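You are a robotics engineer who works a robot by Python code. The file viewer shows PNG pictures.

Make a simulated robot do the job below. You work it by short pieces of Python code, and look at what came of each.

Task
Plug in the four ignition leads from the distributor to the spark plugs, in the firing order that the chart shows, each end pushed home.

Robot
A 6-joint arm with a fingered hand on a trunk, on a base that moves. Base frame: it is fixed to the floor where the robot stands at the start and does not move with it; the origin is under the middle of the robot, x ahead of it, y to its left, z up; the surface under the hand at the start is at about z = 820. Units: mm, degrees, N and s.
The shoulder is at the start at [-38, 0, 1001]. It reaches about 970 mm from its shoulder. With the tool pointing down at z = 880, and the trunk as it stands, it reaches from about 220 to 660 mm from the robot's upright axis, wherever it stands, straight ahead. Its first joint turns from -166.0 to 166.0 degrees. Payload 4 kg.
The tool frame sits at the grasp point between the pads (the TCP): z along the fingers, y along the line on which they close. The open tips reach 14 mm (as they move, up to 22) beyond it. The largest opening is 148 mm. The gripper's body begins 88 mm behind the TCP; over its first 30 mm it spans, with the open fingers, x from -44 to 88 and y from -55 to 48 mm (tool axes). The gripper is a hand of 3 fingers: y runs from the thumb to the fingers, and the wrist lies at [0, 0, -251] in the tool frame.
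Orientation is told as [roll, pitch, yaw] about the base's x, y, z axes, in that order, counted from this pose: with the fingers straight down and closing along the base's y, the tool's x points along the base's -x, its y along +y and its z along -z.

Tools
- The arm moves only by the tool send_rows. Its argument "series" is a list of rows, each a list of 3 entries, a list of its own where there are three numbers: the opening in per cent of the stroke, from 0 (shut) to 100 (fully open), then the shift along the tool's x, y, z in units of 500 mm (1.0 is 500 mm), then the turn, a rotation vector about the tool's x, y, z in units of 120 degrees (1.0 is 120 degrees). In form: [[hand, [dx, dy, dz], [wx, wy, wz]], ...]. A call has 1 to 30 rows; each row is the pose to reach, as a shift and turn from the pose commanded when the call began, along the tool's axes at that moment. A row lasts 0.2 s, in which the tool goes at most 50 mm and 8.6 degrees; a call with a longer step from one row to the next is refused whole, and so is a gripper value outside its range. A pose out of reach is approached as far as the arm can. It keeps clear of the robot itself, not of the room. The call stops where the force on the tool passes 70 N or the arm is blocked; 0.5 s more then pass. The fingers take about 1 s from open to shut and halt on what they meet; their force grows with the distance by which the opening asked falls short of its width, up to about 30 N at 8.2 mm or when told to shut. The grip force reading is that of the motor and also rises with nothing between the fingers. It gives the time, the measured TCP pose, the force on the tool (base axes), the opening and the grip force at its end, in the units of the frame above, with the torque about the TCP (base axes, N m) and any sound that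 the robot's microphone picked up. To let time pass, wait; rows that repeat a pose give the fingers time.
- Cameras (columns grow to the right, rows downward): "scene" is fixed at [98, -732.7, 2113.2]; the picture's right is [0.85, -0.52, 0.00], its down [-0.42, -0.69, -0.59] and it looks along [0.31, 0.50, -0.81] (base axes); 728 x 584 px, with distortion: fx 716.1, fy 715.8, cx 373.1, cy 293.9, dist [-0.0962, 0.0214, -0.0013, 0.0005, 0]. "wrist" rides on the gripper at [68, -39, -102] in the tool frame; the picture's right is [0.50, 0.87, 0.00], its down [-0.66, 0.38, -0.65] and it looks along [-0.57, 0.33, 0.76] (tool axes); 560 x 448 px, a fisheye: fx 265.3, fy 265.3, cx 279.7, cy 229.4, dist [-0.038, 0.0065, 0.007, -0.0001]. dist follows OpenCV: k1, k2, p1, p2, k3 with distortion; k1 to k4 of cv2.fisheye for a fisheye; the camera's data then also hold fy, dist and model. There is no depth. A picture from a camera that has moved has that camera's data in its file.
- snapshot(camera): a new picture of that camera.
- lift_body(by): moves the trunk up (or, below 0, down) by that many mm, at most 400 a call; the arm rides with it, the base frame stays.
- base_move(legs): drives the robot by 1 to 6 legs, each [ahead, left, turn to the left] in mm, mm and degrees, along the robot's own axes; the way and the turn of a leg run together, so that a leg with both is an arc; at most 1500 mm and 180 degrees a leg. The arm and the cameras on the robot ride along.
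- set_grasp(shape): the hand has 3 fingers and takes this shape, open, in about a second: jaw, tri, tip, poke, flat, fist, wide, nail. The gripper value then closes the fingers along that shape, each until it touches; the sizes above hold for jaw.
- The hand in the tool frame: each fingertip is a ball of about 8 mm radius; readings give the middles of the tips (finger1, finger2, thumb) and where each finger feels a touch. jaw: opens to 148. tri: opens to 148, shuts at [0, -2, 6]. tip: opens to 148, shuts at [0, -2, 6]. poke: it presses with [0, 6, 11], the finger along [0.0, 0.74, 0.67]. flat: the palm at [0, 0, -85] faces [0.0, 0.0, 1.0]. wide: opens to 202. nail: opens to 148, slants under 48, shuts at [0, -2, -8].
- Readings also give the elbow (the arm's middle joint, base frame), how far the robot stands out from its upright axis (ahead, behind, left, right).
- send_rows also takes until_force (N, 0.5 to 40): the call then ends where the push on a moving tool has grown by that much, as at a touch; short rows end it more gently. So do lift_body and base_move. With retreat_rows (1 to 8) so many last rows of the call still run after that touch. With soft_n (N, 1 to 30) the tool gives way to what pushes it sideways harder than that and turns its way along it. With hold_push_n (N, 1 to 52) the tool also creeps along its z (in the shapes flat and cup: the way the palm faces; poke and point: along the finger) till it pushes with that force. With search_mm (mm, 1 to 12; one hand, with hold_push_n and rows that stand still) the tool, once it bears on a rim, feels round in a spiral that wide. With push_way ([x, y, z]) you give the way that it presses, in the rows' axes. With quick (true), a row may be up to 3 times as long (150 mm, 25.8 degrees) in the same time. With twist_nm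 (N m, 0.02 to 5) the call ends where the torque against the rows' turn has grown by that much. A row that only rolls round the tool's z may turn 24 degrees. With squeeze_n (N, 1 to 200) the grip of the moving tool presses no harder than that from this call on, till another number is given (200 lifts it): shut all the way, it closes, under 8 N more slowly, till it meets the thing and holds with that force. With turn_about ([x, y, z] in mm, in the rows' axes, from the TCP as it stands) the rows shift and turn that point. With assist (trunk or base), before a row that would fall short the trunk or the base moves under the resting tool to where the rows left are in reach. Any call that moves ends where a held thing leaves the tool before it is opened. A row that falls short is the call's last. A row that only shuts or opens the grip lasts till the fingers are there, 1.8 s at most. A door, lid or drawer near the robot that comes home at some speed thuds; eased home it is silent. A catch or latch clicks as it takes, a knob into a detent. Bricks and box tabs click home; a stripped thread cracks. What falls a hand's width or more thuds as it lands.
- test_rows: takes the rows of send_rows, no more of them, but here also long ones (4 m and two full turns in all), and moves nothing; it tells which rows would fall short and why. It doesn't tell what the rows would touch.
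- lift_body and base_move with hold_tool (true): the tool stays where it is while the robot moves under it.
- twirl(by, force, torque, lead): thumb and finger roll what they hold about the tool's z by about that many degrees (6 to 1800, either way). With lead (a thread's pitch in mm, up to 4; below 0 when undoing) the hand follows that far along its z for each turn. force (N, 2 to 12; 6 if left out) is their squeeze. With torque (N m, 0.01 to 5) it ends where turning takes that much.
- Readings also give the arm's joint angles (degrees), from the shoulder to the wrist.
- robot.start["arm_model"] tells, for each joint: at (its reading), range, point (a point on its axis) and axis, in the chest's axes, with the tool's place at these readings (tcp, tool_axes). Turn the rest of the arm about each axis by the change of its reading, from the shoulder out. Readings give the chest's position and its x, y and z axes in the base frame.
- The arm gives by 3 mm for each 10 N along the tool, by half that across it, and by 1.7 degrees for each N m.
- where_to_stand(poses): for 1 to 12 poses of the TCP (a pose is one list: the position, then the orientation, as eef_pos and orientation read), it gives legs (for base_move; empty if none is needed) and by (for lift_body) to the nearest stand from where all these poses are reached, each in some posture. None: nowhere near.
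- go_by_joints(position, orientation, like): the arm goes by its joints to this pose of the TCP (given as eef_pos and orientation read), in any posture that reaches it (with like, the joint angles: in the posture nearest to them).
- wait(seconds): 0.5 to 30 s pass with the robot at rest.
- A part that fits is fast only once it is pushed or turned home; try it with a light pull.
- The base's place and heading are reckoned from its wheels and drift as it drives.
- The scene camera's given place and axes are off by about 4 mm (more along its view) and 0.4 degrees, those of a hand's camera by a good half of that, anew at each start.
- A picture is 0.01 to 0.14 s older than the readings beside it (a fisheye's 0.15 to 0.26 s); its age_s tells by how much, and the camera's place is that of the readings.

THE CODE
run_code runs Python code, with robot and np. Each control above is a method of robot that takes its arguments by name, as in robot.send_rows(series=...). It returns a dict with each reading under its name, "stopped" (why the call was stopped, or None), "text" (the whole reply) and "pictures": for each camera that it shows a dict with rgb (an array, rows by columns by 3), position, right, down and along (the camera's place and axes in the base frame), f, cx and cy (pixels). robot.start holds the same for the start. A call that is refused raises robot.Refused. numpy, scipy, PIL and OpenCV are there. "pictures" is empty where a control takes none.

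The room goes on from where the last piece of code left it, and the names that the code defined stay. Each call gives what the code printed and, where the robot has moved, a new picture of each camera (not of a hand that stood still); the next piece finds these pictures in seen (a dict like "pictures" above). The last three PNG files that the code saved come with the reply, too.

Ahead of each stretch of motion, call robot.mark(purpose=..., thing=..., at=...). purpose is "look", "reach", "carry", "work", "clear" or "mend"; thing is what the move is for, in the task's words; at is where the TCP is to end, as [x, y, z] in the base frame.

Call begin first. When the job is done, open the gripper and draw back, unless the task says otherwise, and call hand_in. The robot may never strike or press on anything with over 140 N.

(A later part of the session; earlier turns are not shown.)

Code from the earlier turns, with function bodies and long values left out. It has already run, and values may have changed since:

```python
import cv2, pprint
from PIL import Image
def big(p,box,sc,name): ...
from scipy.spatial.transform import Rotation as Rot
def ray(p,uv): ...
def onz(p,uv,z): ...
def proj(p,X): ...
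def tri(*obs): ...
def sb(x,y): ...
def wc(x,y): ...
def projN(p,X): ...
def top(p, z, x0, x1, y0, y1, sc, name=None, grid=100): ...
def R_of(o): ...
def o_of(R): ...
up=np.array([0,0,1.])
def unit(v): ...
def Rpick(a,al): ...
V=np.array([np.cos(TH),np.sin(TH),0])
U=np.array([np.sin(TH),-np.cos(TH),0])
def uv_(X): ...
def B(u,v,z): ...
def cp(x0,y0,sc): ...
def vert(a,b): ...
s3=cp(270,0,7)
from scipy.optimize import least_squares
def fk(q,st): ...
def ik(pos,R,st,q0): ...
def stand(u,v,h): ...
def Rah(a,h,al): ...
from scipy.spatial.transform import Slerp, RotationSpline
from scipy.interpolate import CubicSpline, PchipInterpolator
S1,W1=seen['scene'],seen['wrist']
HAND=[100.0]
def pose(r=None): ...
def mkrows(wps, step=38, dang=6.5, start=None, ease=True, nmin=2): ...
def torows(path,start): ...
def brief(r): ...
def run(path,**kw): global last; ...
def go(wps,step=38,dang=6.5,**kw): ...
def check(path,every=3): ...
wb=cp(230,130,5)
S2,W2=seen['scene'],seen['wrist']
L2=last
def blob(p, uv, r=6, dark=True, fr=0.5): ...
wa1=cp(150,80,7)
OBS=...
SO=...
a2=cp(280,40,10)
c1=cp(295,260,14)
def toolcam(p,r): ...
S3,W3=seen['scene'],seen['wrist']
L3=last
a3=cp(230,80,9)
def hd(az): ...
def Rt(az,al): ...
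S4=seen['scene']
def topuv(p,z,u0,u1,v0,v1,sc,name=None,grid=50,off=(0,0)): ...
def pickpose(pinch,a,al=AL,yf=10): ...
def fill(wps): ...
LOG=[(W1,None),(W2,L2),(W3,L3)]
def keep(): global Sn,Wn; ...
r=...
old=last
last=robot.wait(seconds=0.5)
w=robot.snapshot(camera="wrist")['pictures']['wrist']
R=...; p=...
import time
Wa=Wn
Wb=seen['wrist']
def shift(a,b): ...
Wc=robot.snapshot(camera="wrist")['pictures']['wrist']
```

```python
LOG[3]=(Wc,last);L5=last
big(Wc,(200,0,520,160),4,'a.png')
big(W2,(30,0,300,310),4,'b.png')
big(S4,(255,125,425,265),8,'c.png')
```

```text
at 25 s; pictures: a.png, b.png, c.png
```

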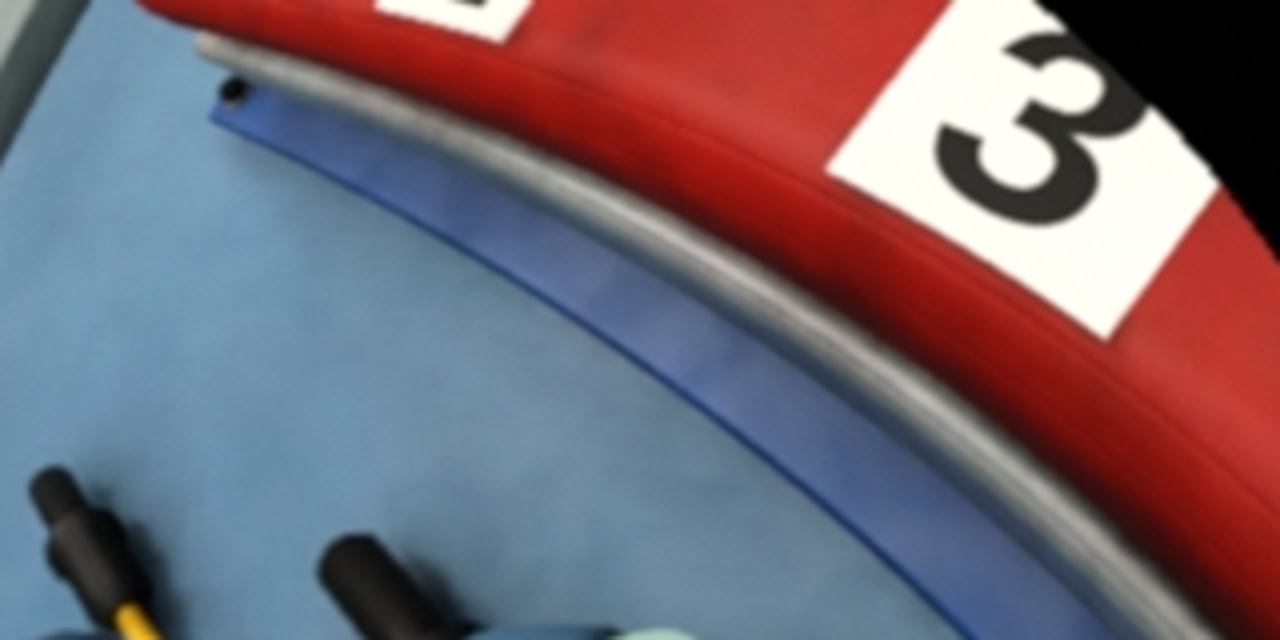

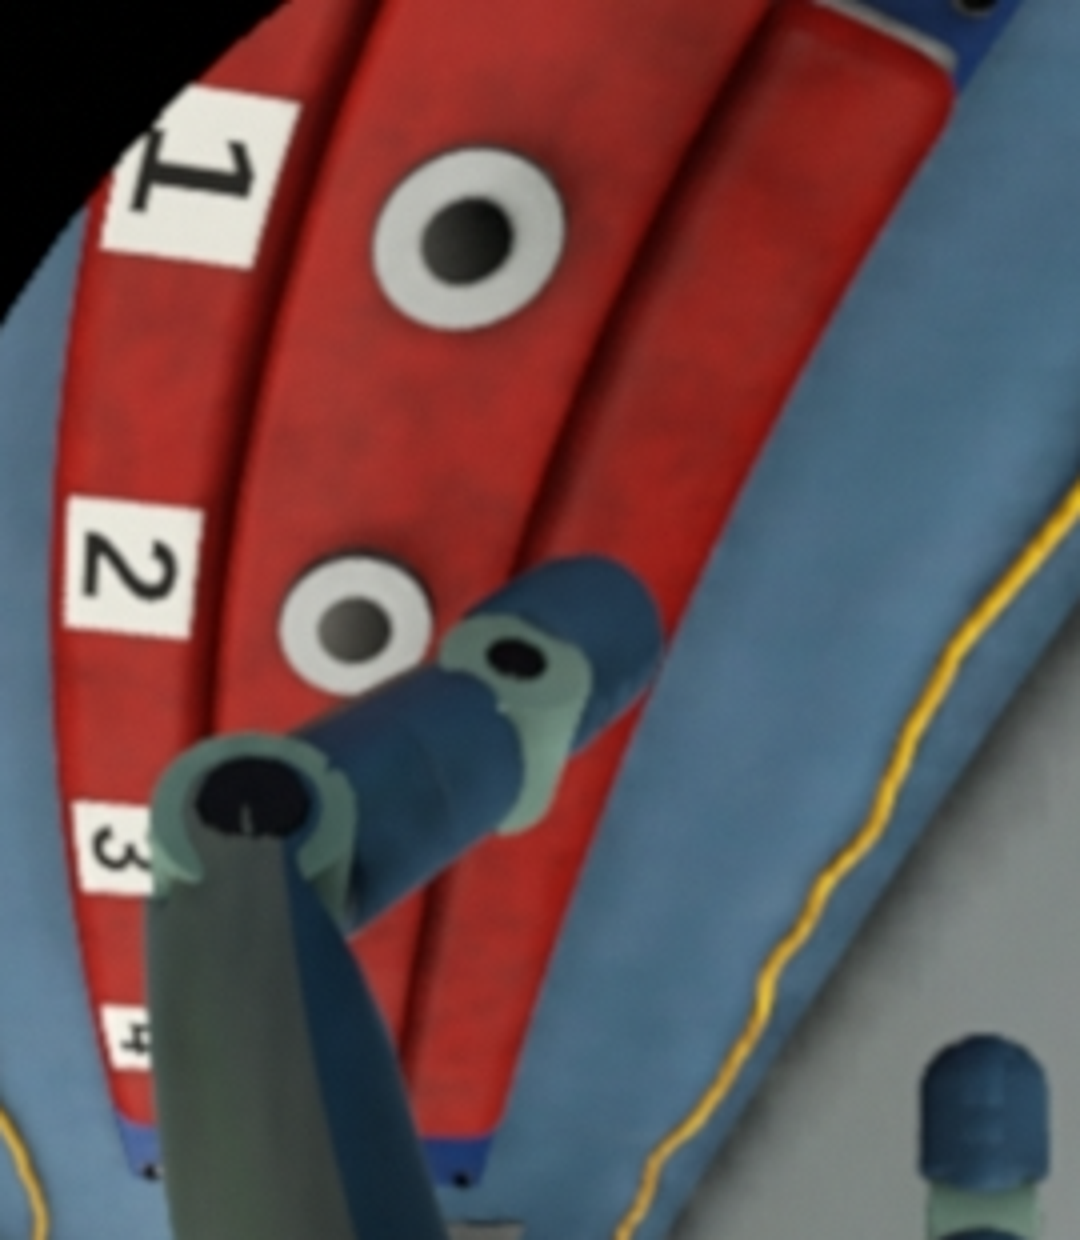

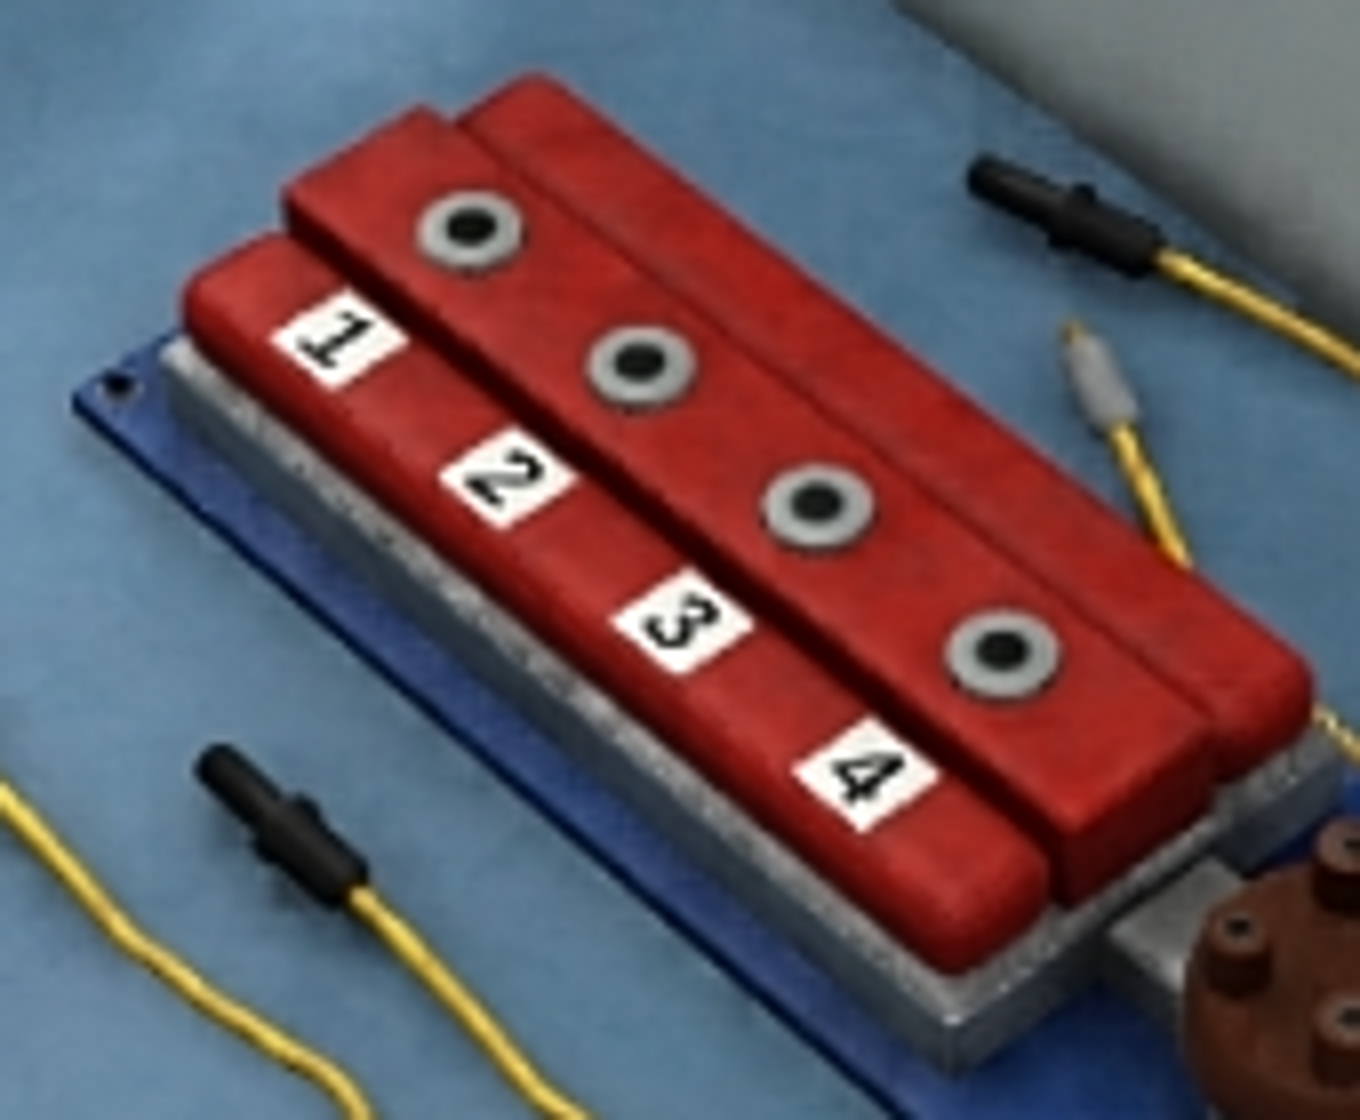

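```python
ca=cp(200,0,4);cb=cp(30,0,4);cc=cp(255,125,8)
VIEWS={'W1':W1,'W2':W2,'W3':W3,'W5':Wc,'S':S4}
OB=[]
def add(v,f,d):
    for k,q in d.items(): OB.append((v,k,np.array(f(*q))))
idn=lambda x,y:(x,y)
add('W5',ca,dict(l3nl=(828,171),l3nr=(1107,340),l2nr=(503,43),l2nl=(376,10),bNL=(233,91),cNL=(211,112),Crear=(125,607)))
add('W5',cp(200,100,5),dict(Brear=(688,528)))
add('W2',cb,dict(l1fl=(301,103),l1fr=(250,270),l1nr=(100,248),l2nl=(68,495),l2fl=(204,511),l2fr=(190,639),l2nr=(64,625),l3nl=(72,801),l3nr=(82,891),l4nl=(101,1005),l4nr=(114,1066),bNR=(150,1171),bFR=(461,1181),p1=(468,239),p2=(355,627)))
add('S',cc,dict(l1nl=(271,341),l1fl=(345,291),l1fr=(408,339),l1nr=(335,390),l2nl=(439,477),l2fl=(513,428),l2fr=(580,477),l2nr=(503,529),l3nl=(612,620),l3fl=(686,568),l3fr=(755,621),l3nr=(679,675),l4nl=(792,769),l4fl=(867,716),l4fr=(939,772),l4nr=(863,831),bNL=(117,384),cNL=(72,398),p1=(470,229),p2=(640,365),p3=(818,505),p4=(1002,652),Brear=(352,890)))
add('S',idn,{k:SO[k] for k in('nl','fl','fr','nr')})
add('S',idn,dict(bNR=blob(S4,sb(773,785),2),bFR=blob(S4,sb(979,626),2)))
add('S',cp(220,190,10),dict(Crear=(284,283)))
add('W1',wb,dict(l4nr=(266,173),l4nl=(352,213),l4fl=(301,291),l4fr=(218,251),l3nr=(478,286),l3nl=(552,325),l3fl=(499,394),l3fr=(427,356),l2nr=(658,388),l2nl=(718,425),l2fl=(668,483),l2fr=(608,448),l1nr=(806,478),l1nl=(853,511),l1fl=(807,563),l1fr=(758,529),bNL=(925,457),cNL=(950,438),Brear=(703,66)))
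add('W1',idn,{k:OBS[k][0][1] for k in OBS})
add('W1',wa1,dict(bNR=(284,113),bFR=(81,655)))
add('W3',a3,dict(Dtip=(718,200),Drear=(245,925)));add('W2',a2,dict(Dtip=(613,262),Drear=(293,710)));add('W1',c1,dict(Dtip=(555,380),Drear=(265,282)));add('S',s3,dict(Dtip=(614,890),Drear=(738,986)))
def moved(p,dt,dr,cam_axes=True):
    M=np.stack([p['right'],p['down'],p['along']],1);u_,_,vt=np.linalg.svd(M);M=u_@vt
    q=dict(p);q['position']=np.array(p['position'])+(M@dt if cam_axes else dt)
    M2=M@Rot.from_rotvec(np.radians(dr)).as_matrix() if cam_axes else Rot.from_rotvec(np.radians(dr)).as_matrix()@M
    q['right'],q['down'],q['along']=M2.T;return q
def BA(sp=0.8,sr=0.12,verbose=True,smp=3,smr=0.4):
    names=sorted({o[1] for o in OB});vs=[v for v in VIEWS if v!='S']
    X0=[]
    for n in names:
        ob=[(VIEWS[v],q) for v,k,q in OB if k==n];X0.append(tri(*ob)[0] if len(ob)>1 else onz(ob[0][0],ob[0][1],893))
    def cams(x):
        C={'S':moved(VIEWS['S'],x[6:9],x[9:12],False)}
        for i,v in enumerate(vs): C[v]=moved(moved(VIEWS[v],x[0:3],x[3:6]),x[12+6*i:15+6*i],x[15+6*i:18+6*i],False)
        return C
    n0=12+6*len(vs);ix={v:[i for i,o in enumerate(OB) if o[0]==v] for v in VIEWS}
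    def f(x):
        C=cams(x);X=x[n0:].reshape(-1,3);D=dict(zip(names,X));r=np.zeros((len(OB),2))
        for v,I in ix.items():
            if I: r[I]=(projN(C[v],[D[OB[i][1]] for i in I])-np.array([OB[i][2] for i in I]))/(0.3 if v=='S' else 0.5)
        pr=[x[0:3]/smp,x[3:6]/smr,x[6:9]/12,x[9:12]/0.7]+[np.r_[x[12+6*i:15+6*i]/sp,x[15+6*i:18+6*i]/sr] for i in range(len(vs))]
        for g in ([n for n in names if n[0]=='l'],['p1','p2','p3','p4'],['nl','fl','fr','nr'],['bNL','bNR','bFR']):
            z=np.array([D[n][2] for n in g]);pr.append((z-z.mean())/0.2)
        pr.append(np.array([D[n][2]-830 for n in('Dtip','Drear','Brear','Crear')])/1.5)
        return np.r_[r.ravel(),np.concatenate(pr)]
    r=least_squares(f,np.r_[np.zeros(n0),np.ravel(X0)],loss='soft_l1',f_scale=2)
    x=r.x;D=dict(zip(names,x[n0:].reshape(-1,3)))
    if verbose:
        print('cost',r.cost,'mount',x[0:3],x[3:6].round(2).tolist(),'scene',x[6:9],x[9:12].round(2).tolist())
        for i,v in enumerate(vs): print(v,uv_(x[12+6*i:15+6*i]),uv_(x[15+6*i:18+6*i]).round(2).tolist(),'rms',np.sqrt((r.fun[:2*len(OB)].reshape(-1,2)[ix[v]]**2).mean()).round(2))
        print({n:uv_(D[n]).round(1).tolist() for n in names if n[0]!='l' or n=='l3nl'})
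    return x,D,cams(x)
x,LM,CAM=BA()
x2,LM2,CAM2=BA(sp=3,sr=1)
```

```text
cost 40.346907343590075 mount [4.9 1.8 2.7] [0.03, 0.05, 0.18] scene [-6.1 -8.2 10.1] [0.13, 0.32, -0.3]
W1 [-0.4  0.2  0.3] [0.09, 0.07, -0.08] rms 0.68
W2 [ 0.7 -0.3 -0.1] [-0.06, -0.14, 0.16] rms 0.49
W3 [-0.8  0.1 -0.6] [-0.02, 0.07, 0.01] rms 0.46
W5 [ 0.4  0.1 -0.3] [-0.04, -0.02, -0.13] rms 0.77
{'Brear': [-191.6, 567.7, 830.2], 'Crear': [-323.0, 515.1, 829.8], 'Drear': [-312.4, 927.3, 831.3], 'Dtip': [-383.2, 928.1, 831.3], 'bFR': [117.2, 811.2, 829.2], 'bNL': [-410.1, 647.6, 829.2], 'bNR': [115.8, 644.1, 829.2], 'cNL': [-419.0, 636.9, 826.2], 'fl': [38.3, 750.7, 901.5], 'fr': [82.5, 750.1, 901.5], 'l3nl': [-178.5, 661.2, 890.1], 'nl': [38.0, 706.2, 901.5], 'nr': [82.4, 705.9, 901.5], 'p1': [-324.8, 731.4, 901.4], 'p2': [-243.8, 730.6, 901.4], 'p3': [-163.2, 730.0, 901.4], 'p4': [-82.7, 729.3, 901.4]}
cost 31.02589407665823 mount [3.3 0.6 2.8] [0.03, 0.02, 0.1] scene [ 0.5 -8.4  7.8] [0.13, 0.43, -0.07]
W1 [-2.6  0.2 -0.6] [0.09, 0.1, 0.06] rms 0.65
W2 [ 0.4 -0.7 -0.5] [-0.03, -0.14, 0.44] rms 0.4
W3 [-0.3  0.7 -1.5] [-0.06, 0.57, -0.02] rms 0.13
W5 [ 1.8 -0.1 -1.3] [-0.62, -0.37, -0.31] rms 0.73
{'Brear': [-191.0, 566.5, 830.9], 'Crear': [-322.5, 514.0, 829.9], 'Drear': [-313.9, 925.5, 829.7], 'Dtip': [-384.1, 925.8, 830.4], 'bFR': [115.8, 811.6, 827.8], 'bNL': [-410.2, 646.5, 827.7], 'bNR': [115.0, 644.8, 827.7], 'cNL': [-420.1, 635.9, 824.0], 'fl': [37.3, 750.8, 900.2], 'fr': [81.4, 750.4, 900.2], 'l3nl': [-178.8, 660.5, 888.9], 'nl': [37.1, 706.4, 900.2], 'nr': [81.5, 706.2, 900.2], 'p1': [-325.2, 730.0, 900.2], 'p2': [-244.3, 729.6, 900.2], 'p3': [-163.9, 729.4, 900.2], 'p4': [-83.4, 728.9, 900.2]}
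at 25 s; pictures: none, as the robot has not moved
```

```python
MT=np.array([3.7,1.2,2.7]);MR=np.array([0.03,0.04,0.14])
NOM=np.array([68,-39.25,-102.])
for w_,r_ in LOG[1:]:
    p_,R_=pose(r_);print(uv_(np.array(w_['position'])-R_@NOM-p_))
OFF=np.mean([np.array(w_['position'])-pose(r_)[1]@NOM-pose(r_)[0] for w_,r_ in LOG[1:]],0);print(uv_(OFF))
def pose(r=None):
    r=r or last; return np.array(r['eef_pos'],float)+OFF,R_of(r['orientation'])
def cal(w): return moved(w,MT,MR)
SX=(x[6:12]+x2[6:12])/2
def scal(s_): return moved(s_,SX[:3],SX[3:],False)
SOCK={k:(LM[k]+LM2[k])/2 for k in('p1','p2','p3','p4','nl','nr','fl','fr')}
topuv(cal(Wc),830,-300,-160,520,610,7,'a.png',grid=10);
pB,RB=pickpose(B(-203,567,830.5),-U,yf=13.5)
print(uv_(pB))
run(mkrows([(pB+up*14+U*2,RB,27),(pB-up*4,RB,27)],step=8),until_force=3)
```

```text
[-0.1  1.   1.6]
[-1.1  0.8  0.6]
[-1.5  0.1  1.4]
[-0.9  0.6  1.2]
[-205.1  567.   845.1]
t 28.3 stop: stopped in row 8: the force on the tool changed by as much as was asked; the commanded pose now lies on the row's line, as far along as the tool got | uvz [-205.2  566.3  844.7] ori [-58.1, -0.1, -169.1] F [-0.5, 0.5, 2.3] T [0.0, -0.02, 0.02] w 38.9 gf 0.1 
  tips [[24.0, 13.0, 6.2], [-23.3, 13.3, 6.3], [-0.3, -27.1, 6.0]] q [27.6, 31.0, 0.0, 109.7, 55.0, 77.8, 24.2]
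   touch: [[26.6, 19.6, 11.1], [-26.9, 20.4, 10.1], -]
   joints allow a turn about the tool's z of: [140.0, -190.0]
   stopped in row 8: the force on the tool changed by as much as was asked; the commanded pose now lies on the row's line, as far along as the tool got
at 28 s; pictures: scene, wrist, a.png
```

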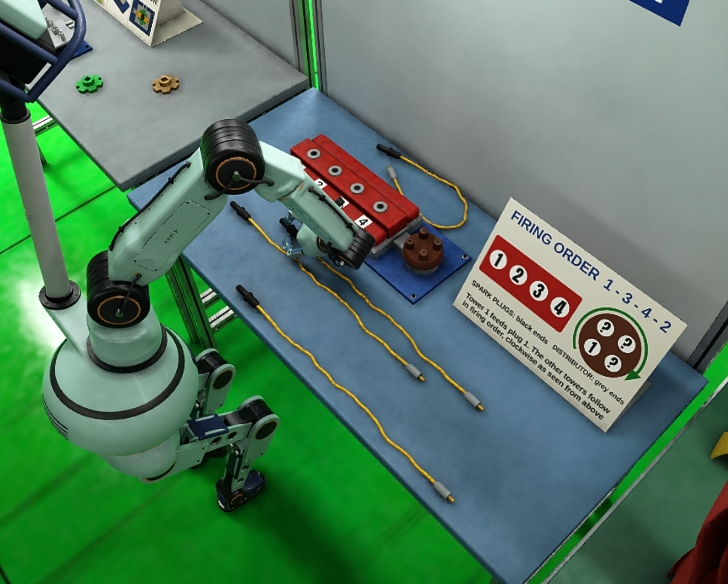

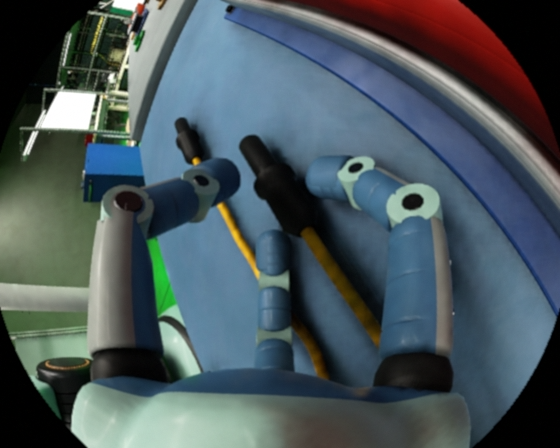

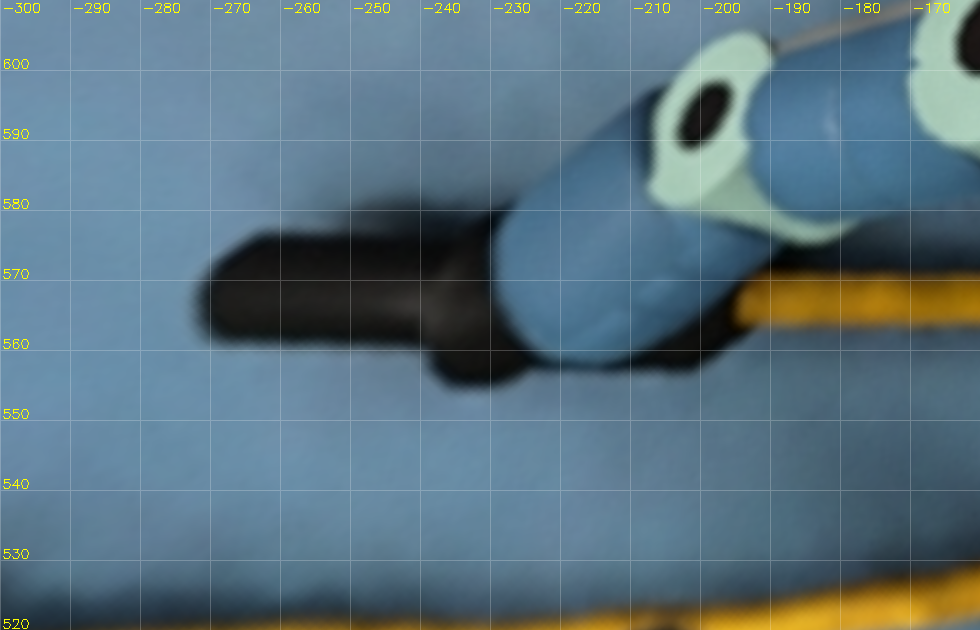

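```python
keep()
PROF={'k':[(0,5.5),(1,6.5),(35,6.5),(35,9),(66,9),(71,5.5)],'g':[(0,1.5),(2.5,3.7),(15,3.7),(15,8.3),(45,8.3),(51,5)]}
def outline(cam,tip,a,kind):
    a=unit(a);segs=[];pr=PROF[kind];C=np.array(cam['position'])
    e1=unit(np.cross(a,tip-C));e2=np.cross(a,e1)
    for s_,r_ in pr:
        t=np.linspace(0,2*np.pi,40);segs.append(tip-a*s_+r_*(np.outer(np.cos(t),e1)+np.outer(np.sin(t),e2)))
    for sg in(1,-1): segs.append(np.array([tip-a*s_+sg*r_*e1 for s_,r_ in pr]))
    return segs
def show(cam,ctr,half,sc,name,segs=(),pts=(),gam=0.65):
    c=projN(cam,[ctr])[0] if len(ctr)==3 else np.array(ctr);x0,y0=int(c[0]-half),int(c[1]-half)
    im=np.array(Image.fromarray(cam['rgb']).crop((x0,y0,x0+2*half,y0+2*half)).resize((2*half*sc,2*half*sc),Image.BICUBIC))
    im=(255*(im/255.)**gam).astype(np.uint8)
    T=lambda X:((projN(cam,X)-[x0,y0]+.5)*sc-.5)
    for sg in segs: cv2.polylines(im,[np.round(T(sg)*16).astype(np.int32)],False,(0,255,0),1,cv2.LINE_AA,4)
    for q in pts: cv2.drawMarker(im,tuple(int(round(z)) for z in T([q])[0]),(255,0,255),cv2.MARKER_CROSS,14,1)
    Image.fromarray(im).save(name);return cp(x0,y0,sc)
def tips(r=None):
    p,R=pose(r);return [p+R@np.array(t) for t in (r or last)['fingertips']]
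f_=show(cal(Wn),B(-215,567,831),90,6,'a.png',outline(cal(Wn),B(-262,567.5,831),-U,'k'),tips())
```

```text
cam in tool [  67.   -38.2 -101.3] # 4
at 28 s; pictures: a.png
```

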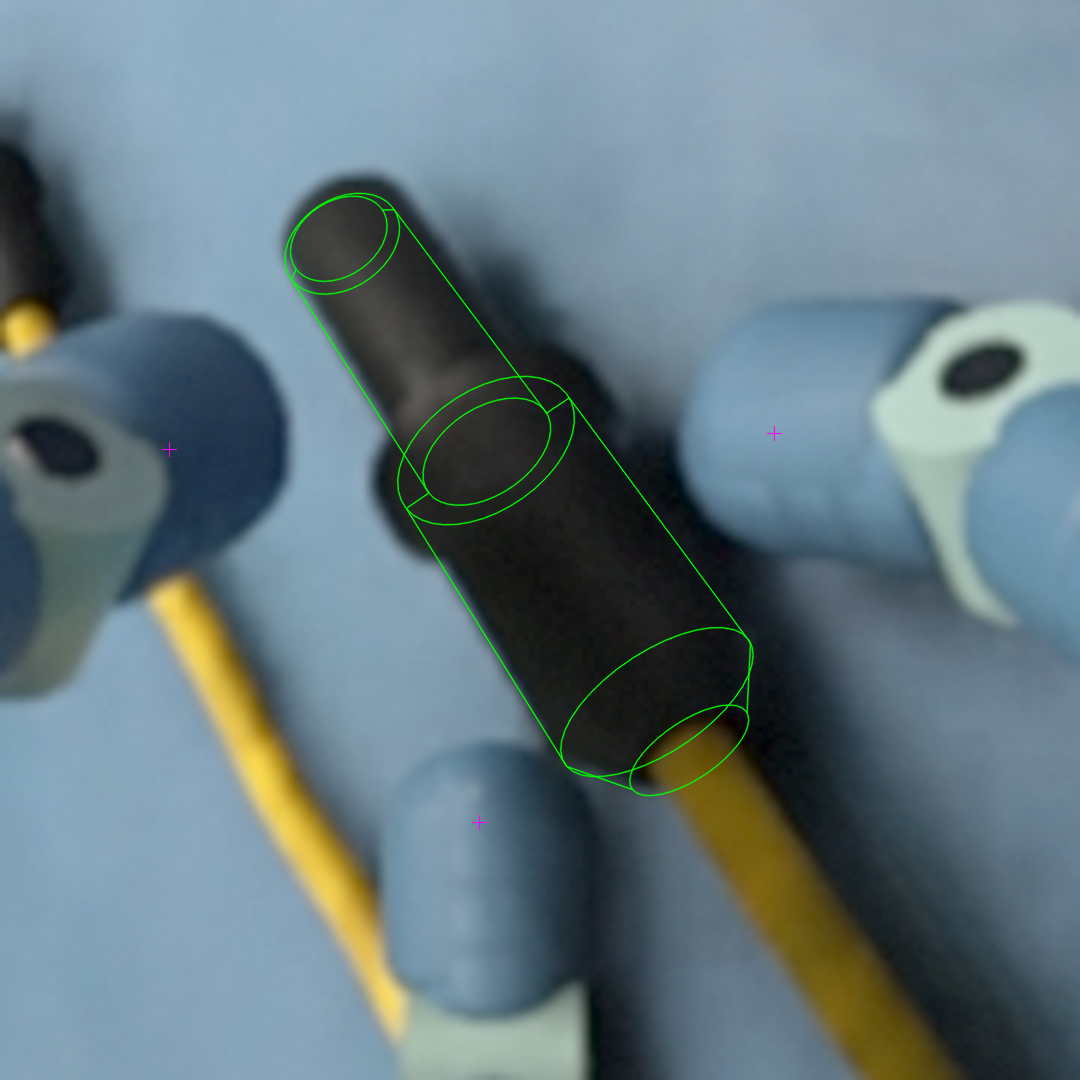

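```python
PROF['k']=[(0,6),(1,7),(36,7),(36,9),(67,9),(72,5.5)]
p,R=pose();d=V*1.5+U*1.0
run([(p-up*1.5+d*.5,R,21),(p-up*3.3+d,R,15),(p-up*3.8+d,R,0),(p-up*3.8+d,R,0),(p-up*3.8+d,R,0)],squeeze_n=15)
```

```text
t 29.6 stop: None | uvz [-205.4  567.2  839.7] ori [-58.1, -0.1, -169.1] F [0.2, 0.1, -0.3] T [-0.01, -0.02, 0.03] w 28.8 gf 15.4 
  tips [[15.2, 5.8, 3.1], [-15.2, 5.7, 2.8], [0.7, -15.6, 2.3]] q [27.5, 31.7, 0.0, 109.3, 55.1, 77.6, 23.9]
   mean force: [0.09, -0.26, 0.08]
   touch: [[10.2, 4.0, 3.1], [-10.0, 6.1, 2.7], [-1.3, -9.7, 5.3]]
   joints allow a turn about the tool's z of: [140.0, -190.0]
at 30 s; pictures: scene, wrist
```

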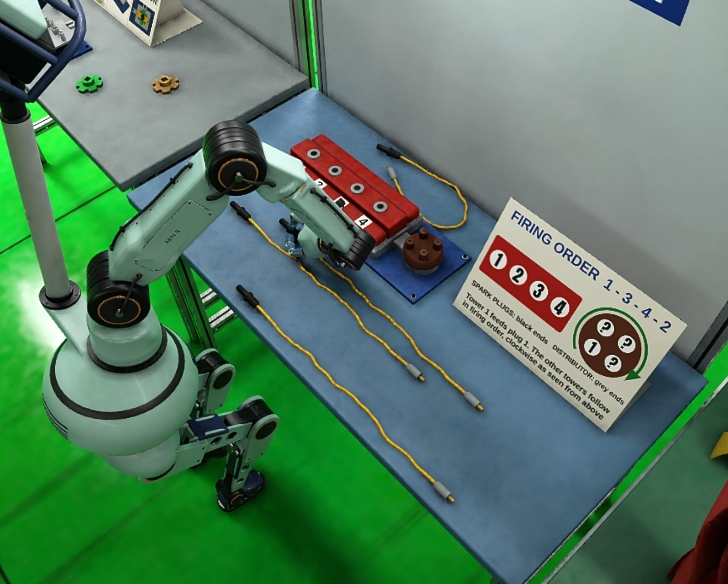

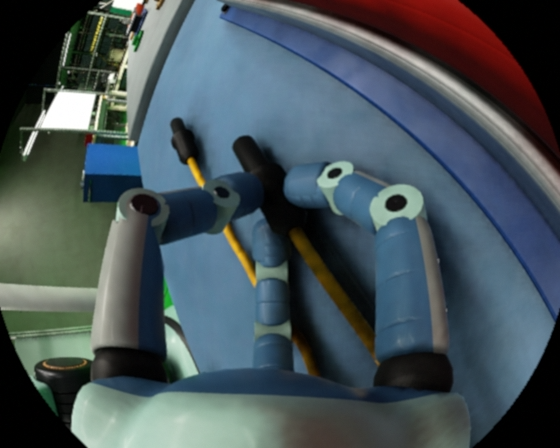

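```python
keep()
def inhand(al,L,pin=(0,5.5,3.)):
    a=np.array([0,np.sin(np.radians(al)),np.cos(np.radians(al))])*[1,-1,1]
    return np.array(pin)+L*a,a
def place(sock,h,tipT,aT,az):
    # pose that puts the held end upright, its tip h above the socket
    R=Rt(az,np.degrees(np.arctan2(-aT[1],aT[2])))
    w=R@aT;ax=np.cross(w,-up);R=Rot.from_rotvec(unit(ax)*np.arcsin(np.linalg.norm(ax))).as_matrix()@R if np.linalg.norm(ax)>1e-6 else R
    return sock+up*h-R@tipT,R
tipT,aT=inhand(32,60)
p,R=pose();print(R@aT,uv_(p+R@tipT))
for az in (45,70,90):
    ph,Rh=place(SOCK['p4'],22,tipT,aT,az)
    path=mkrows(fill([(p+up*35,R,0),(B(-150,640,975),None,0),(ph,Rh,0)]),step=36,dang=7);print(az);check(path,4)
```

```text
cam in tool [  69.1  -37.9 -102.4] # 5
[-0.2  1.   0. ] [-265.   567.3  833.5]
45
0 [-205.4  567.2  858.7] [ 27.4  29.1   0.  109.5  54.7  79.   26. ] 0.0 wrist [  7.7 567.  991.3]
4 [-191.5  585.2  934.2] [ 22.8  14.2   0.  105.5  40.8  73.2  34.8] 0.0 wrist [ -36.1  588.  1131.2]
8 [-157.9  629.5  971.8] [15.9  9.2  0.  97.5 21.3 64.9 41.4] 0.0 wrist [ -89.8  614.4 1213. ]
12 [-123.4  675.8  980.1] [ 8.3  8.   0.  96.8 -2.9 51.3 48.8] 0.0 wrist [-147.7  623.7 1224.4]
16 [-87.5 724.6 982.4] [  3.7  10.1   0.   98.7 -32.2  39.5  63. ] 0.0 wrist [-181.5  630.6 1195.3]
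70
0 [-205.4  567.2  858.5] [ 27.4  29.2   0.  109.5  54.7  78.9  26. ] 0.0 wrist [  7.7 567.  991.2]
4 [-189.5  587.7  937. ] [ 22.2  13.2   0.  105.4  39.3  71.9  42.5] 0.0 wrist [ -42.1  588.5 1140.2]
8 [-153.1  635.8  974. ] [13.3  9.8  0.  95.1 14.7 65.1 59.5] 0.0 wrist [-107.3  626.4 1220.6]
12 [-115.9  687.9  981. ] [  3.8  12.7   0.   90.  -15.6  59.1  77.1] 0.0 wrist [-179.1  658.4 1222.1]
15 [-88.9 726.9 982.4] [ -0.4  17.3   0.   87.2 -36.1  58.1  88.3] 0.0 wrist [-213.9  681.4 1195.3]
90
0 [-205.4  567.2  859.4] [ 27.4  29.1   0.  109.5  54.7  79.   26.1] 0.0 wrist [  7.7 567.  992.1]
4 [-186.7  591.2  941.5] [ 21.5  12.4   0.  104.6  37.5  71.2  50. ] 0.0 wrist [ -47.3  591.2 1150.2]
8 [-147.6  643.3  975.6] [11.2 11.5  0.  91.5  8.8 67.3 75.5] 0.0 wrist [-121.1  643.4 1225.2]
12 [-106.6  703.   981.8] [  1.2  19.7   0.   79.8 -22.8  70.2  96.8] 0.0 wrist [-199.1  703.1 1215.2]
14 [-89.3 729.1 982.4] [ -1.3  24.7   0.   74.6 -33.9  73.3 102.4] 0.0 wrist [-222.3  729.1 1195.3]
at 30 s; pictures: none, as the robot has not moved
```

```python
def mkrows(wps,step=38,dang=6.5,start=None,ease=True,nmin=2):
    p0,Rr0=start or pose()
    Ps=[p0]+[np.array(w[0],float) for w in wps];Rs=[Rr0]+[w[1] for w in wps];Hs=[HAND[0]]+[w[2] for w in wps]
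    t=[0]
    for i in range(1,len(Ps)):
        t.append(t[-1]+max(np.linalg.norm(Ps[i]-Ps[i-1])/step,np.degrees(Rot.from_matrix(Rs[i]@Rs[i-1].T).magnitude())/dang,1e-3))
    t=np.array(t);fp=PchipInterpolator(t,np.array(Ps));fr=Slerp(t,Rot.from_matrix(np.array(Rs)))
    n=max(int(np.ceil(t[-1]))+(2 if ease and t[-1]>3 else 0),nmin)
    while True:
        w=np.ones(n)
        if ease and n>4: w[0]=0.5;w[-2]=0.5;w[-1]=0.12
        ts=np.minimum(np.cumsum(w)/w.sum()*t[-1],t[-1])
        PP=fp(ts);RR=fr(ts).as_matrix()
        dp=np.linalg.norm(np.diff(np.vstack([p0,PP]),axis=0),axis=1).max()
        Rall=np.concatenate([[Rr0],RR]);da=max(np.degrees(Rot.from_matrix(Rall[i+1]@Rall[i].T).magnitude()) for i in range(n))
        if dp<=min(49,step*1.3) and da<=min(8.4,dang*1.3): break
        n+=1
    return [(PP[i],RR[i],float(np.interp(ts[i],t,Hs))) for i in range(n)]
ph,Rh=place(SOCK['p4'],22,tipT,aT,70)
robot.mark(purpose="carry",thing="black end to spark plug 4",at=ph.tolist())
run(mkrows(fill([(p+up*35,R,0),(B(-150,635,985),None,0),(ph,Rh,0)]),step=34,dang=7))
```

```text
t 33.5 stop: None | uvz [-89.5 728.5 981.3] ori [32.2, 0.0, -148.8] F [-0.3, -0.2, -0.8] T [0.03, 0.01, -0.01] w 27.2 gf 15.1 
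  tips [[15.1, 6.3, 2.8], [-14.5, 6.7, 2.4], [-0.2, -14.0, 1.9]] q [-0.2, 17.2, 0.0, 87.8, -36.4, 57.5, 88.4]
   touch: [[9.9, 6.2, 2.8], [-10.2, 8.0, 4.1], [-1.2, -9.2, 6.3]]
   joints allow a turn about the tool's z of: [80.0, -260.0]
at 34 s; pictures: scene, wrist
```

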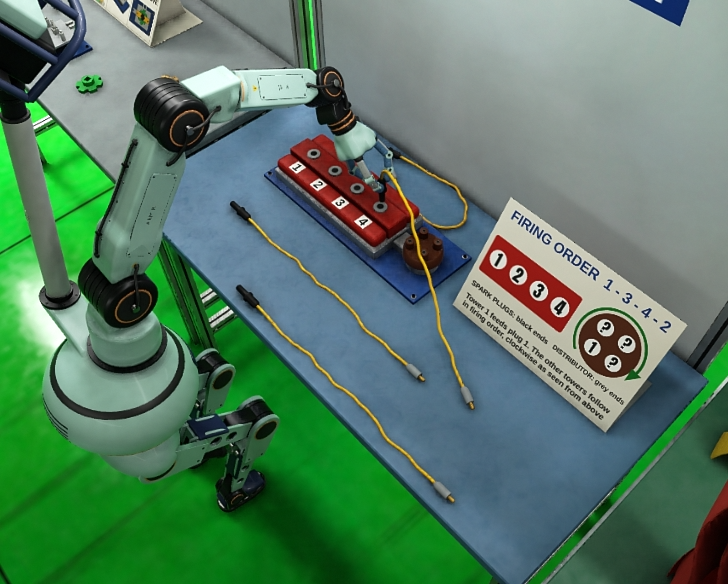

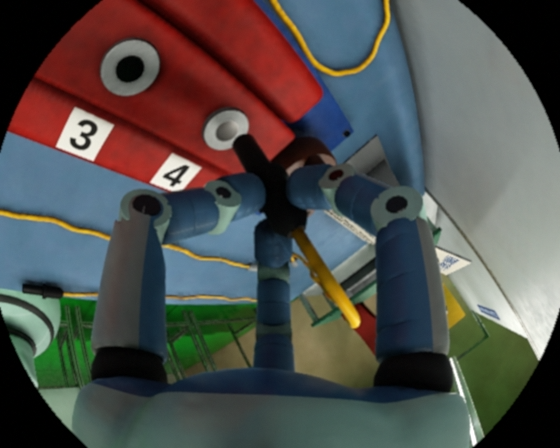

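```python
keep()
def ring(c,r):
    t=np.linspace(0,2*np.pi,50);return c+r*(np.outer(np.cos(t),U)+np.outer(np.sin(t),V))
def both(tip,a,kind,sock,half=75):
    global fw,fs
    rr=(8,16.5) if kind=='k' else (3.7,10)
    sg=[ring(sock,rr[0]),ring(sock,rr[1])]
    fw=show(cal(Wn),(tip-a*25),half,7,'a.png',outline(cal(Wn),tip,a,kind)+sg,tips())
    fs=show(scal(Sn),(tip-a*20),28,18,'b.png',outline(scal(Sn),tip,a,kind)+sg,tips())
p,R=pose();tip=p+R@tipT;a=R@aT;print(uv_(tip),uv_(a)*57.3,uv_(SOCK['p4']))
both(tip,a,'k',SOCK['p4'])
```

```text
cam in tool [  66.9  -37.4 -101.5] # 6
[-83.5 730.8 921.7] [  0.2   0.1 -57.3] [-83.1 729.1 900.8]
at 34 s; pictures: a.png, b.png
```

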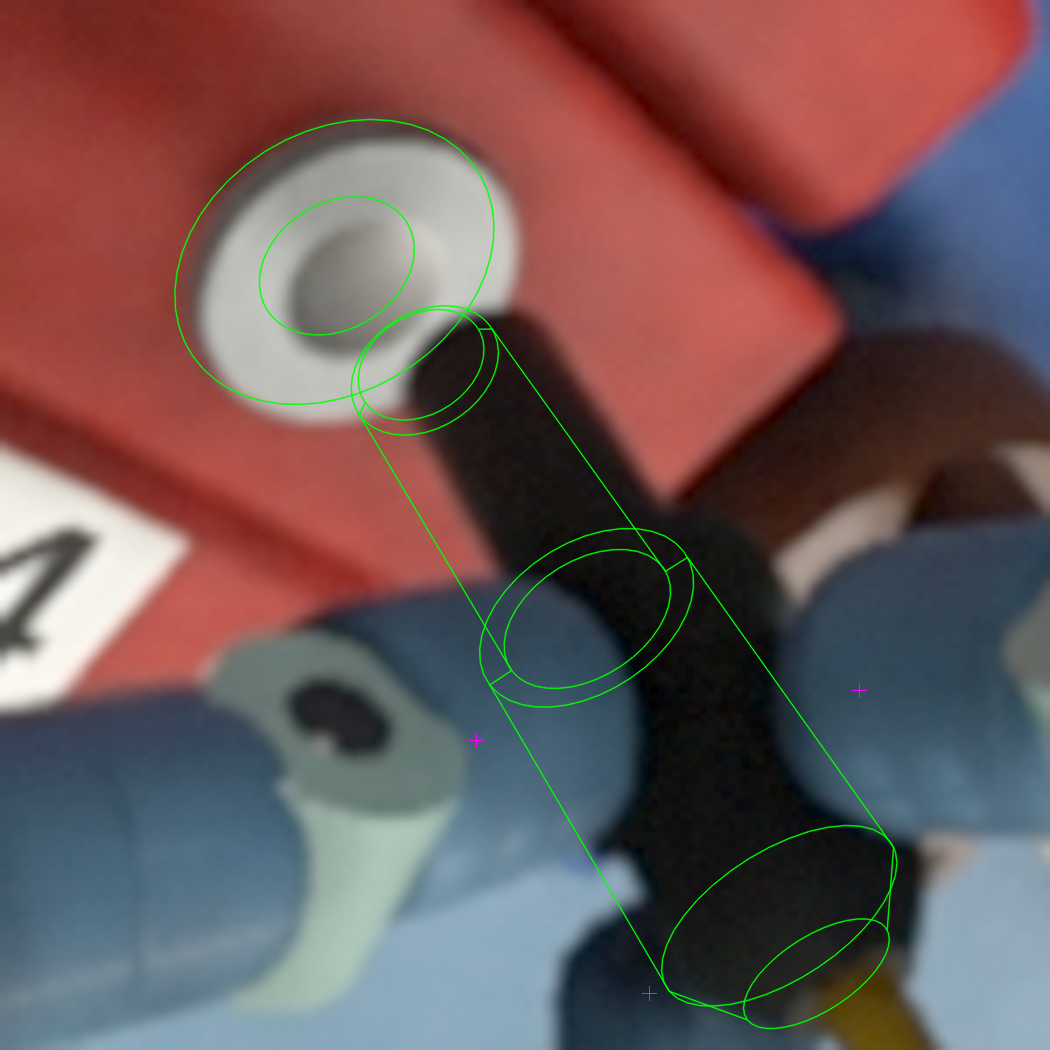

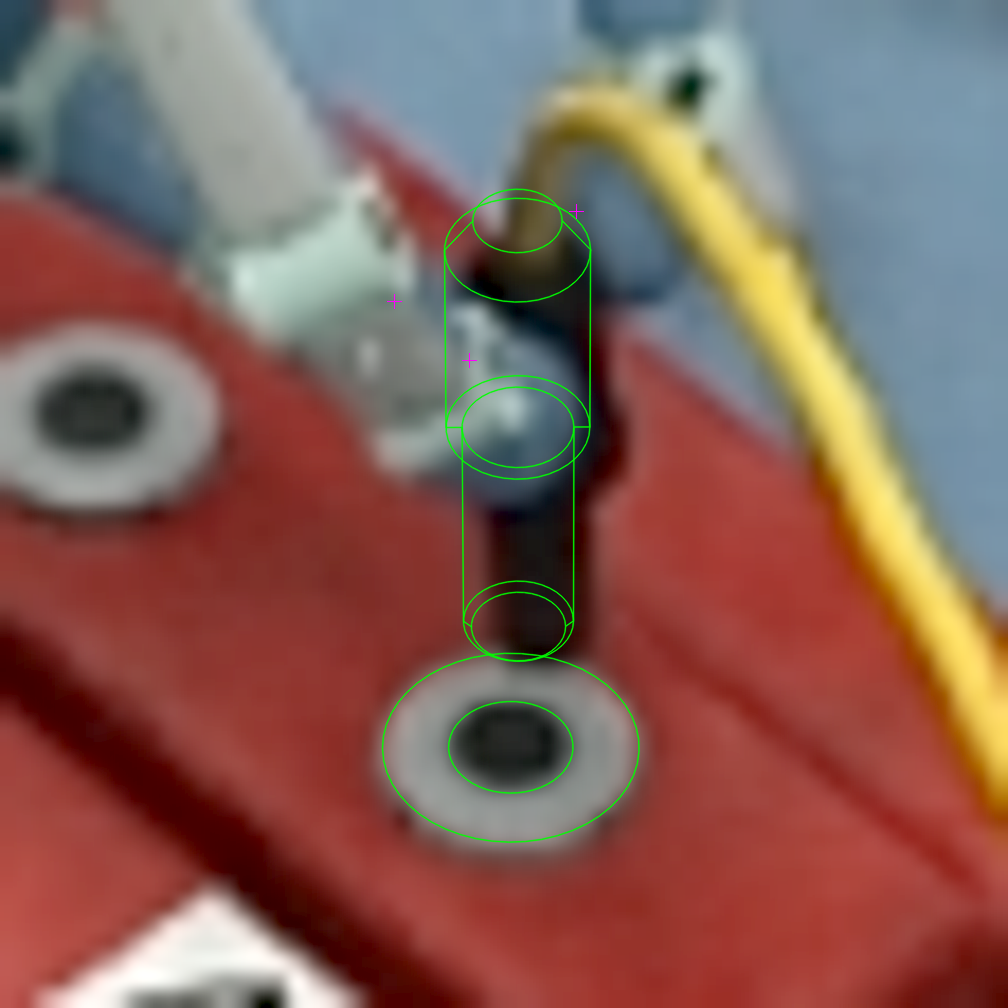

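```python
def localfix(cam,X,uv):
    # shift the camera sideways so that X shows at uv
    o,d=ray(cam,uv);e=(X-o)-d*((X-o)@d);q=dict(cam);q['position']=o+e;return q,e
def measure(sock,kind,w_sock,w_tip,w_rear,s_sock,s_tip,s_rear):
    cw,ew=localfix(cal(Wn),sock,fw(*w_sock));cs,es=localfix(scal(Sn),sock,fs(*s_sock))
    t,e1=tri((cw,fw(*w_tip)),(cs,fs(*s_tip)));r_,e2=tri((cw,fw(*w_rear)),(cs,fs(*s_rear)))
    print('cam shifts',uv_(ew),uv_(es));print('tip-sock',uv_(t-sock),e1,'rear-sock',uv_(r_-sock),e2,'len',np.linalg.norm(t-r_).round(1),'lean deg',uv_(unit(t-r_))[:2]*57.3)
    p,R=pose();print('tip in tool',R.T@(t-ew-p),'rear in tool',R.T@(r_-ew-p))
    return t,r_,cw,cs
t_,r_,cw,cs=measure(SOCK['p4'],'k',(360,283),(474,368),(850,985),(511,750),(538,633),(535,245))
a=unit(t_-r_)
show(cw,t_-a*25,75,7,'a.png',outline(cw,t_,a,'k')+[ring(SOCK['p4'],8),ring(SOCK['p4'],16.5)]);
show(cs,t_-a*20,28,18,'b.png',outline(cs,t_,a,'k')+[ring(SOCK['p4'],8),ring(SOCK['p4'],16.5)]);
```

```text
cam shifts [-2.3 -0.3 -1.6] [-0.3  0.1  0.3]
tip-sock [ 1.2  3.9 20. ] [0.3, 0.3] rear-sock [ 2.1  1.6 91. ] [0.3, 0.3] len 71.1 lean deg [-0.7  1.8]
tip in tool [  1.  -22.   55.7] rear in tool [-1.4 15.8 -4.4]
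at 34 s; pictures: a.png, b.png
```

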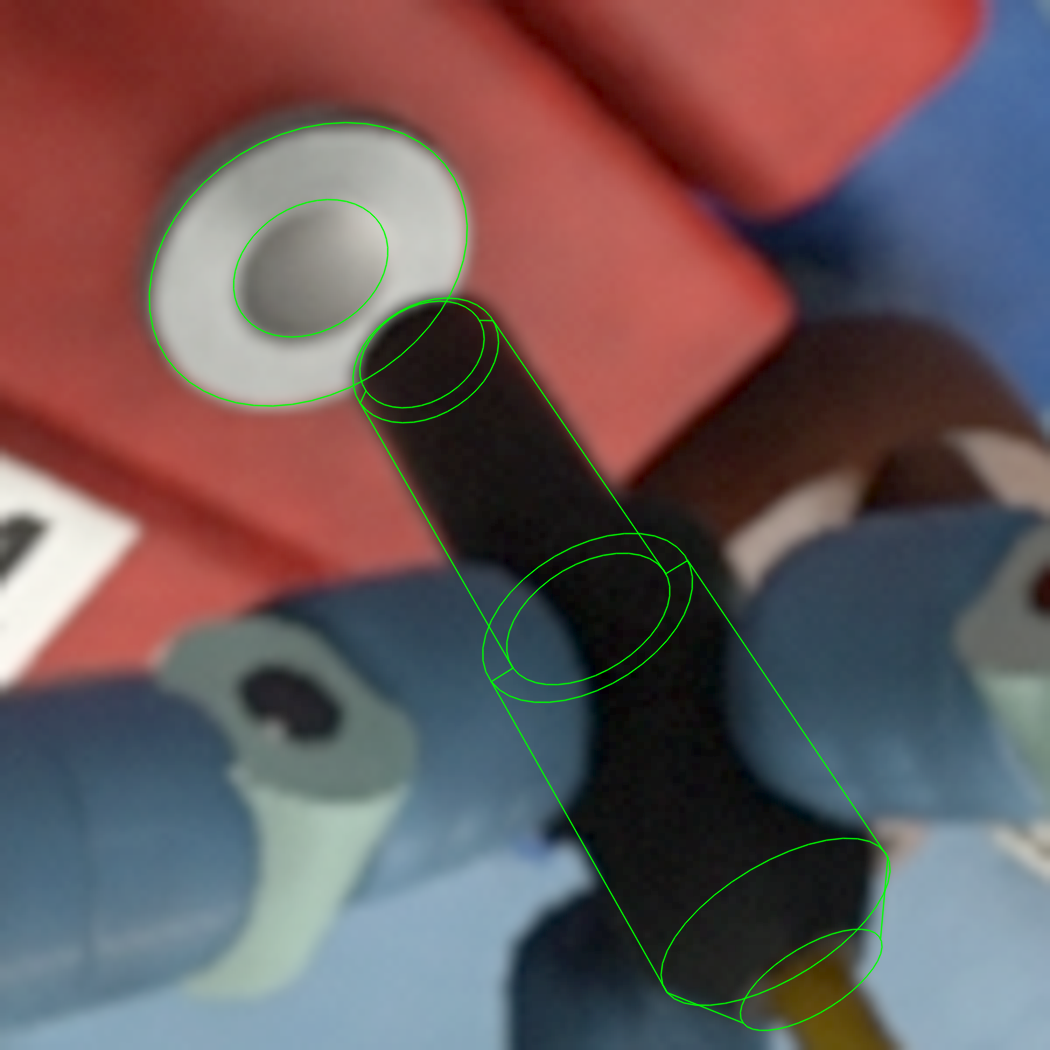

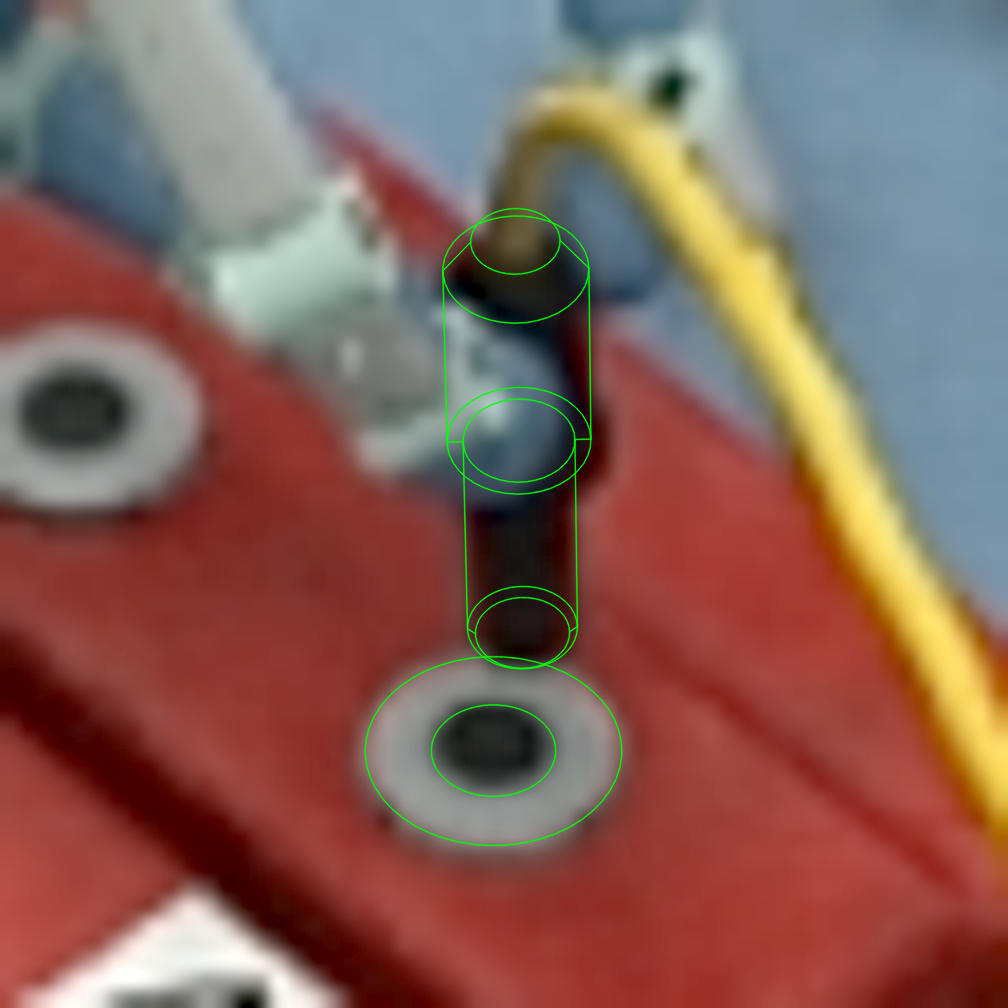

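```python
def aligned(sock,t,r_,frac=1.0):
    p,R=pose();a=unit(t-r_);ax=np.cross(a,-up);Q=Rot.from_rotvec(frac*unit(ax)*np.arcsin(np.linalg.norm(ax))).as_matrix()
    Rn=Q@R;tT=R.T@(t-p)
    return (lambda h:(sock+up*h-Rn@tT,Rn,0)),tT
at,tT=aligned(SOCK['p4'],t_,r_)
def depth(sock): p,R=pose();print('   tip rel socket',uv_(p+R@tT-sock))
robot.mark(purpose="work",thing="black end into spark plug 4",at=at(-36)[0].tolist())
run([at(h) for h in (13,7,3,0,-4,-8,-12,-16,-20,-24,-28,-32,-36)],until_force=5);depth(SOCK['p4'])
```

```text
t 36.2 stop: stopped in row 10: the force on the tool changed by as much as was asked; the commanded pose now lies on the row's line, as far along as the tool got | uvz [-89.9 726.5 947.6] ori [32.0, -2.0, -148.7] F [-1.1, 0.4, -2.9] T [0.06, 0.05, 0.0] w 26.7 gf 15.4 
  tips [[15.1, 6.3, 2.8], [-14.5, 6.7, 2.4], [-0.2, -14.0, 3.4]] q [-0.6, 20.0, 0.0, 89.1, -38.1, 56.2, 90.6]
   touch: [[9.1, 6.3, 2.3], [-9.4, 7.6, 4.1], [-0.9, -8.8, 6.4]]
   joints allow a turn about the tool's z of: [80.0, -260.0]
   stopped in row 10: the force on the tool changed by as much as was asked; the commanded pose now lies on the row's line, as far along as the tool got
   tip rel socket [  1.3  -0.2 -13.7]
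at 36 s; pictures: scene, wrist
```

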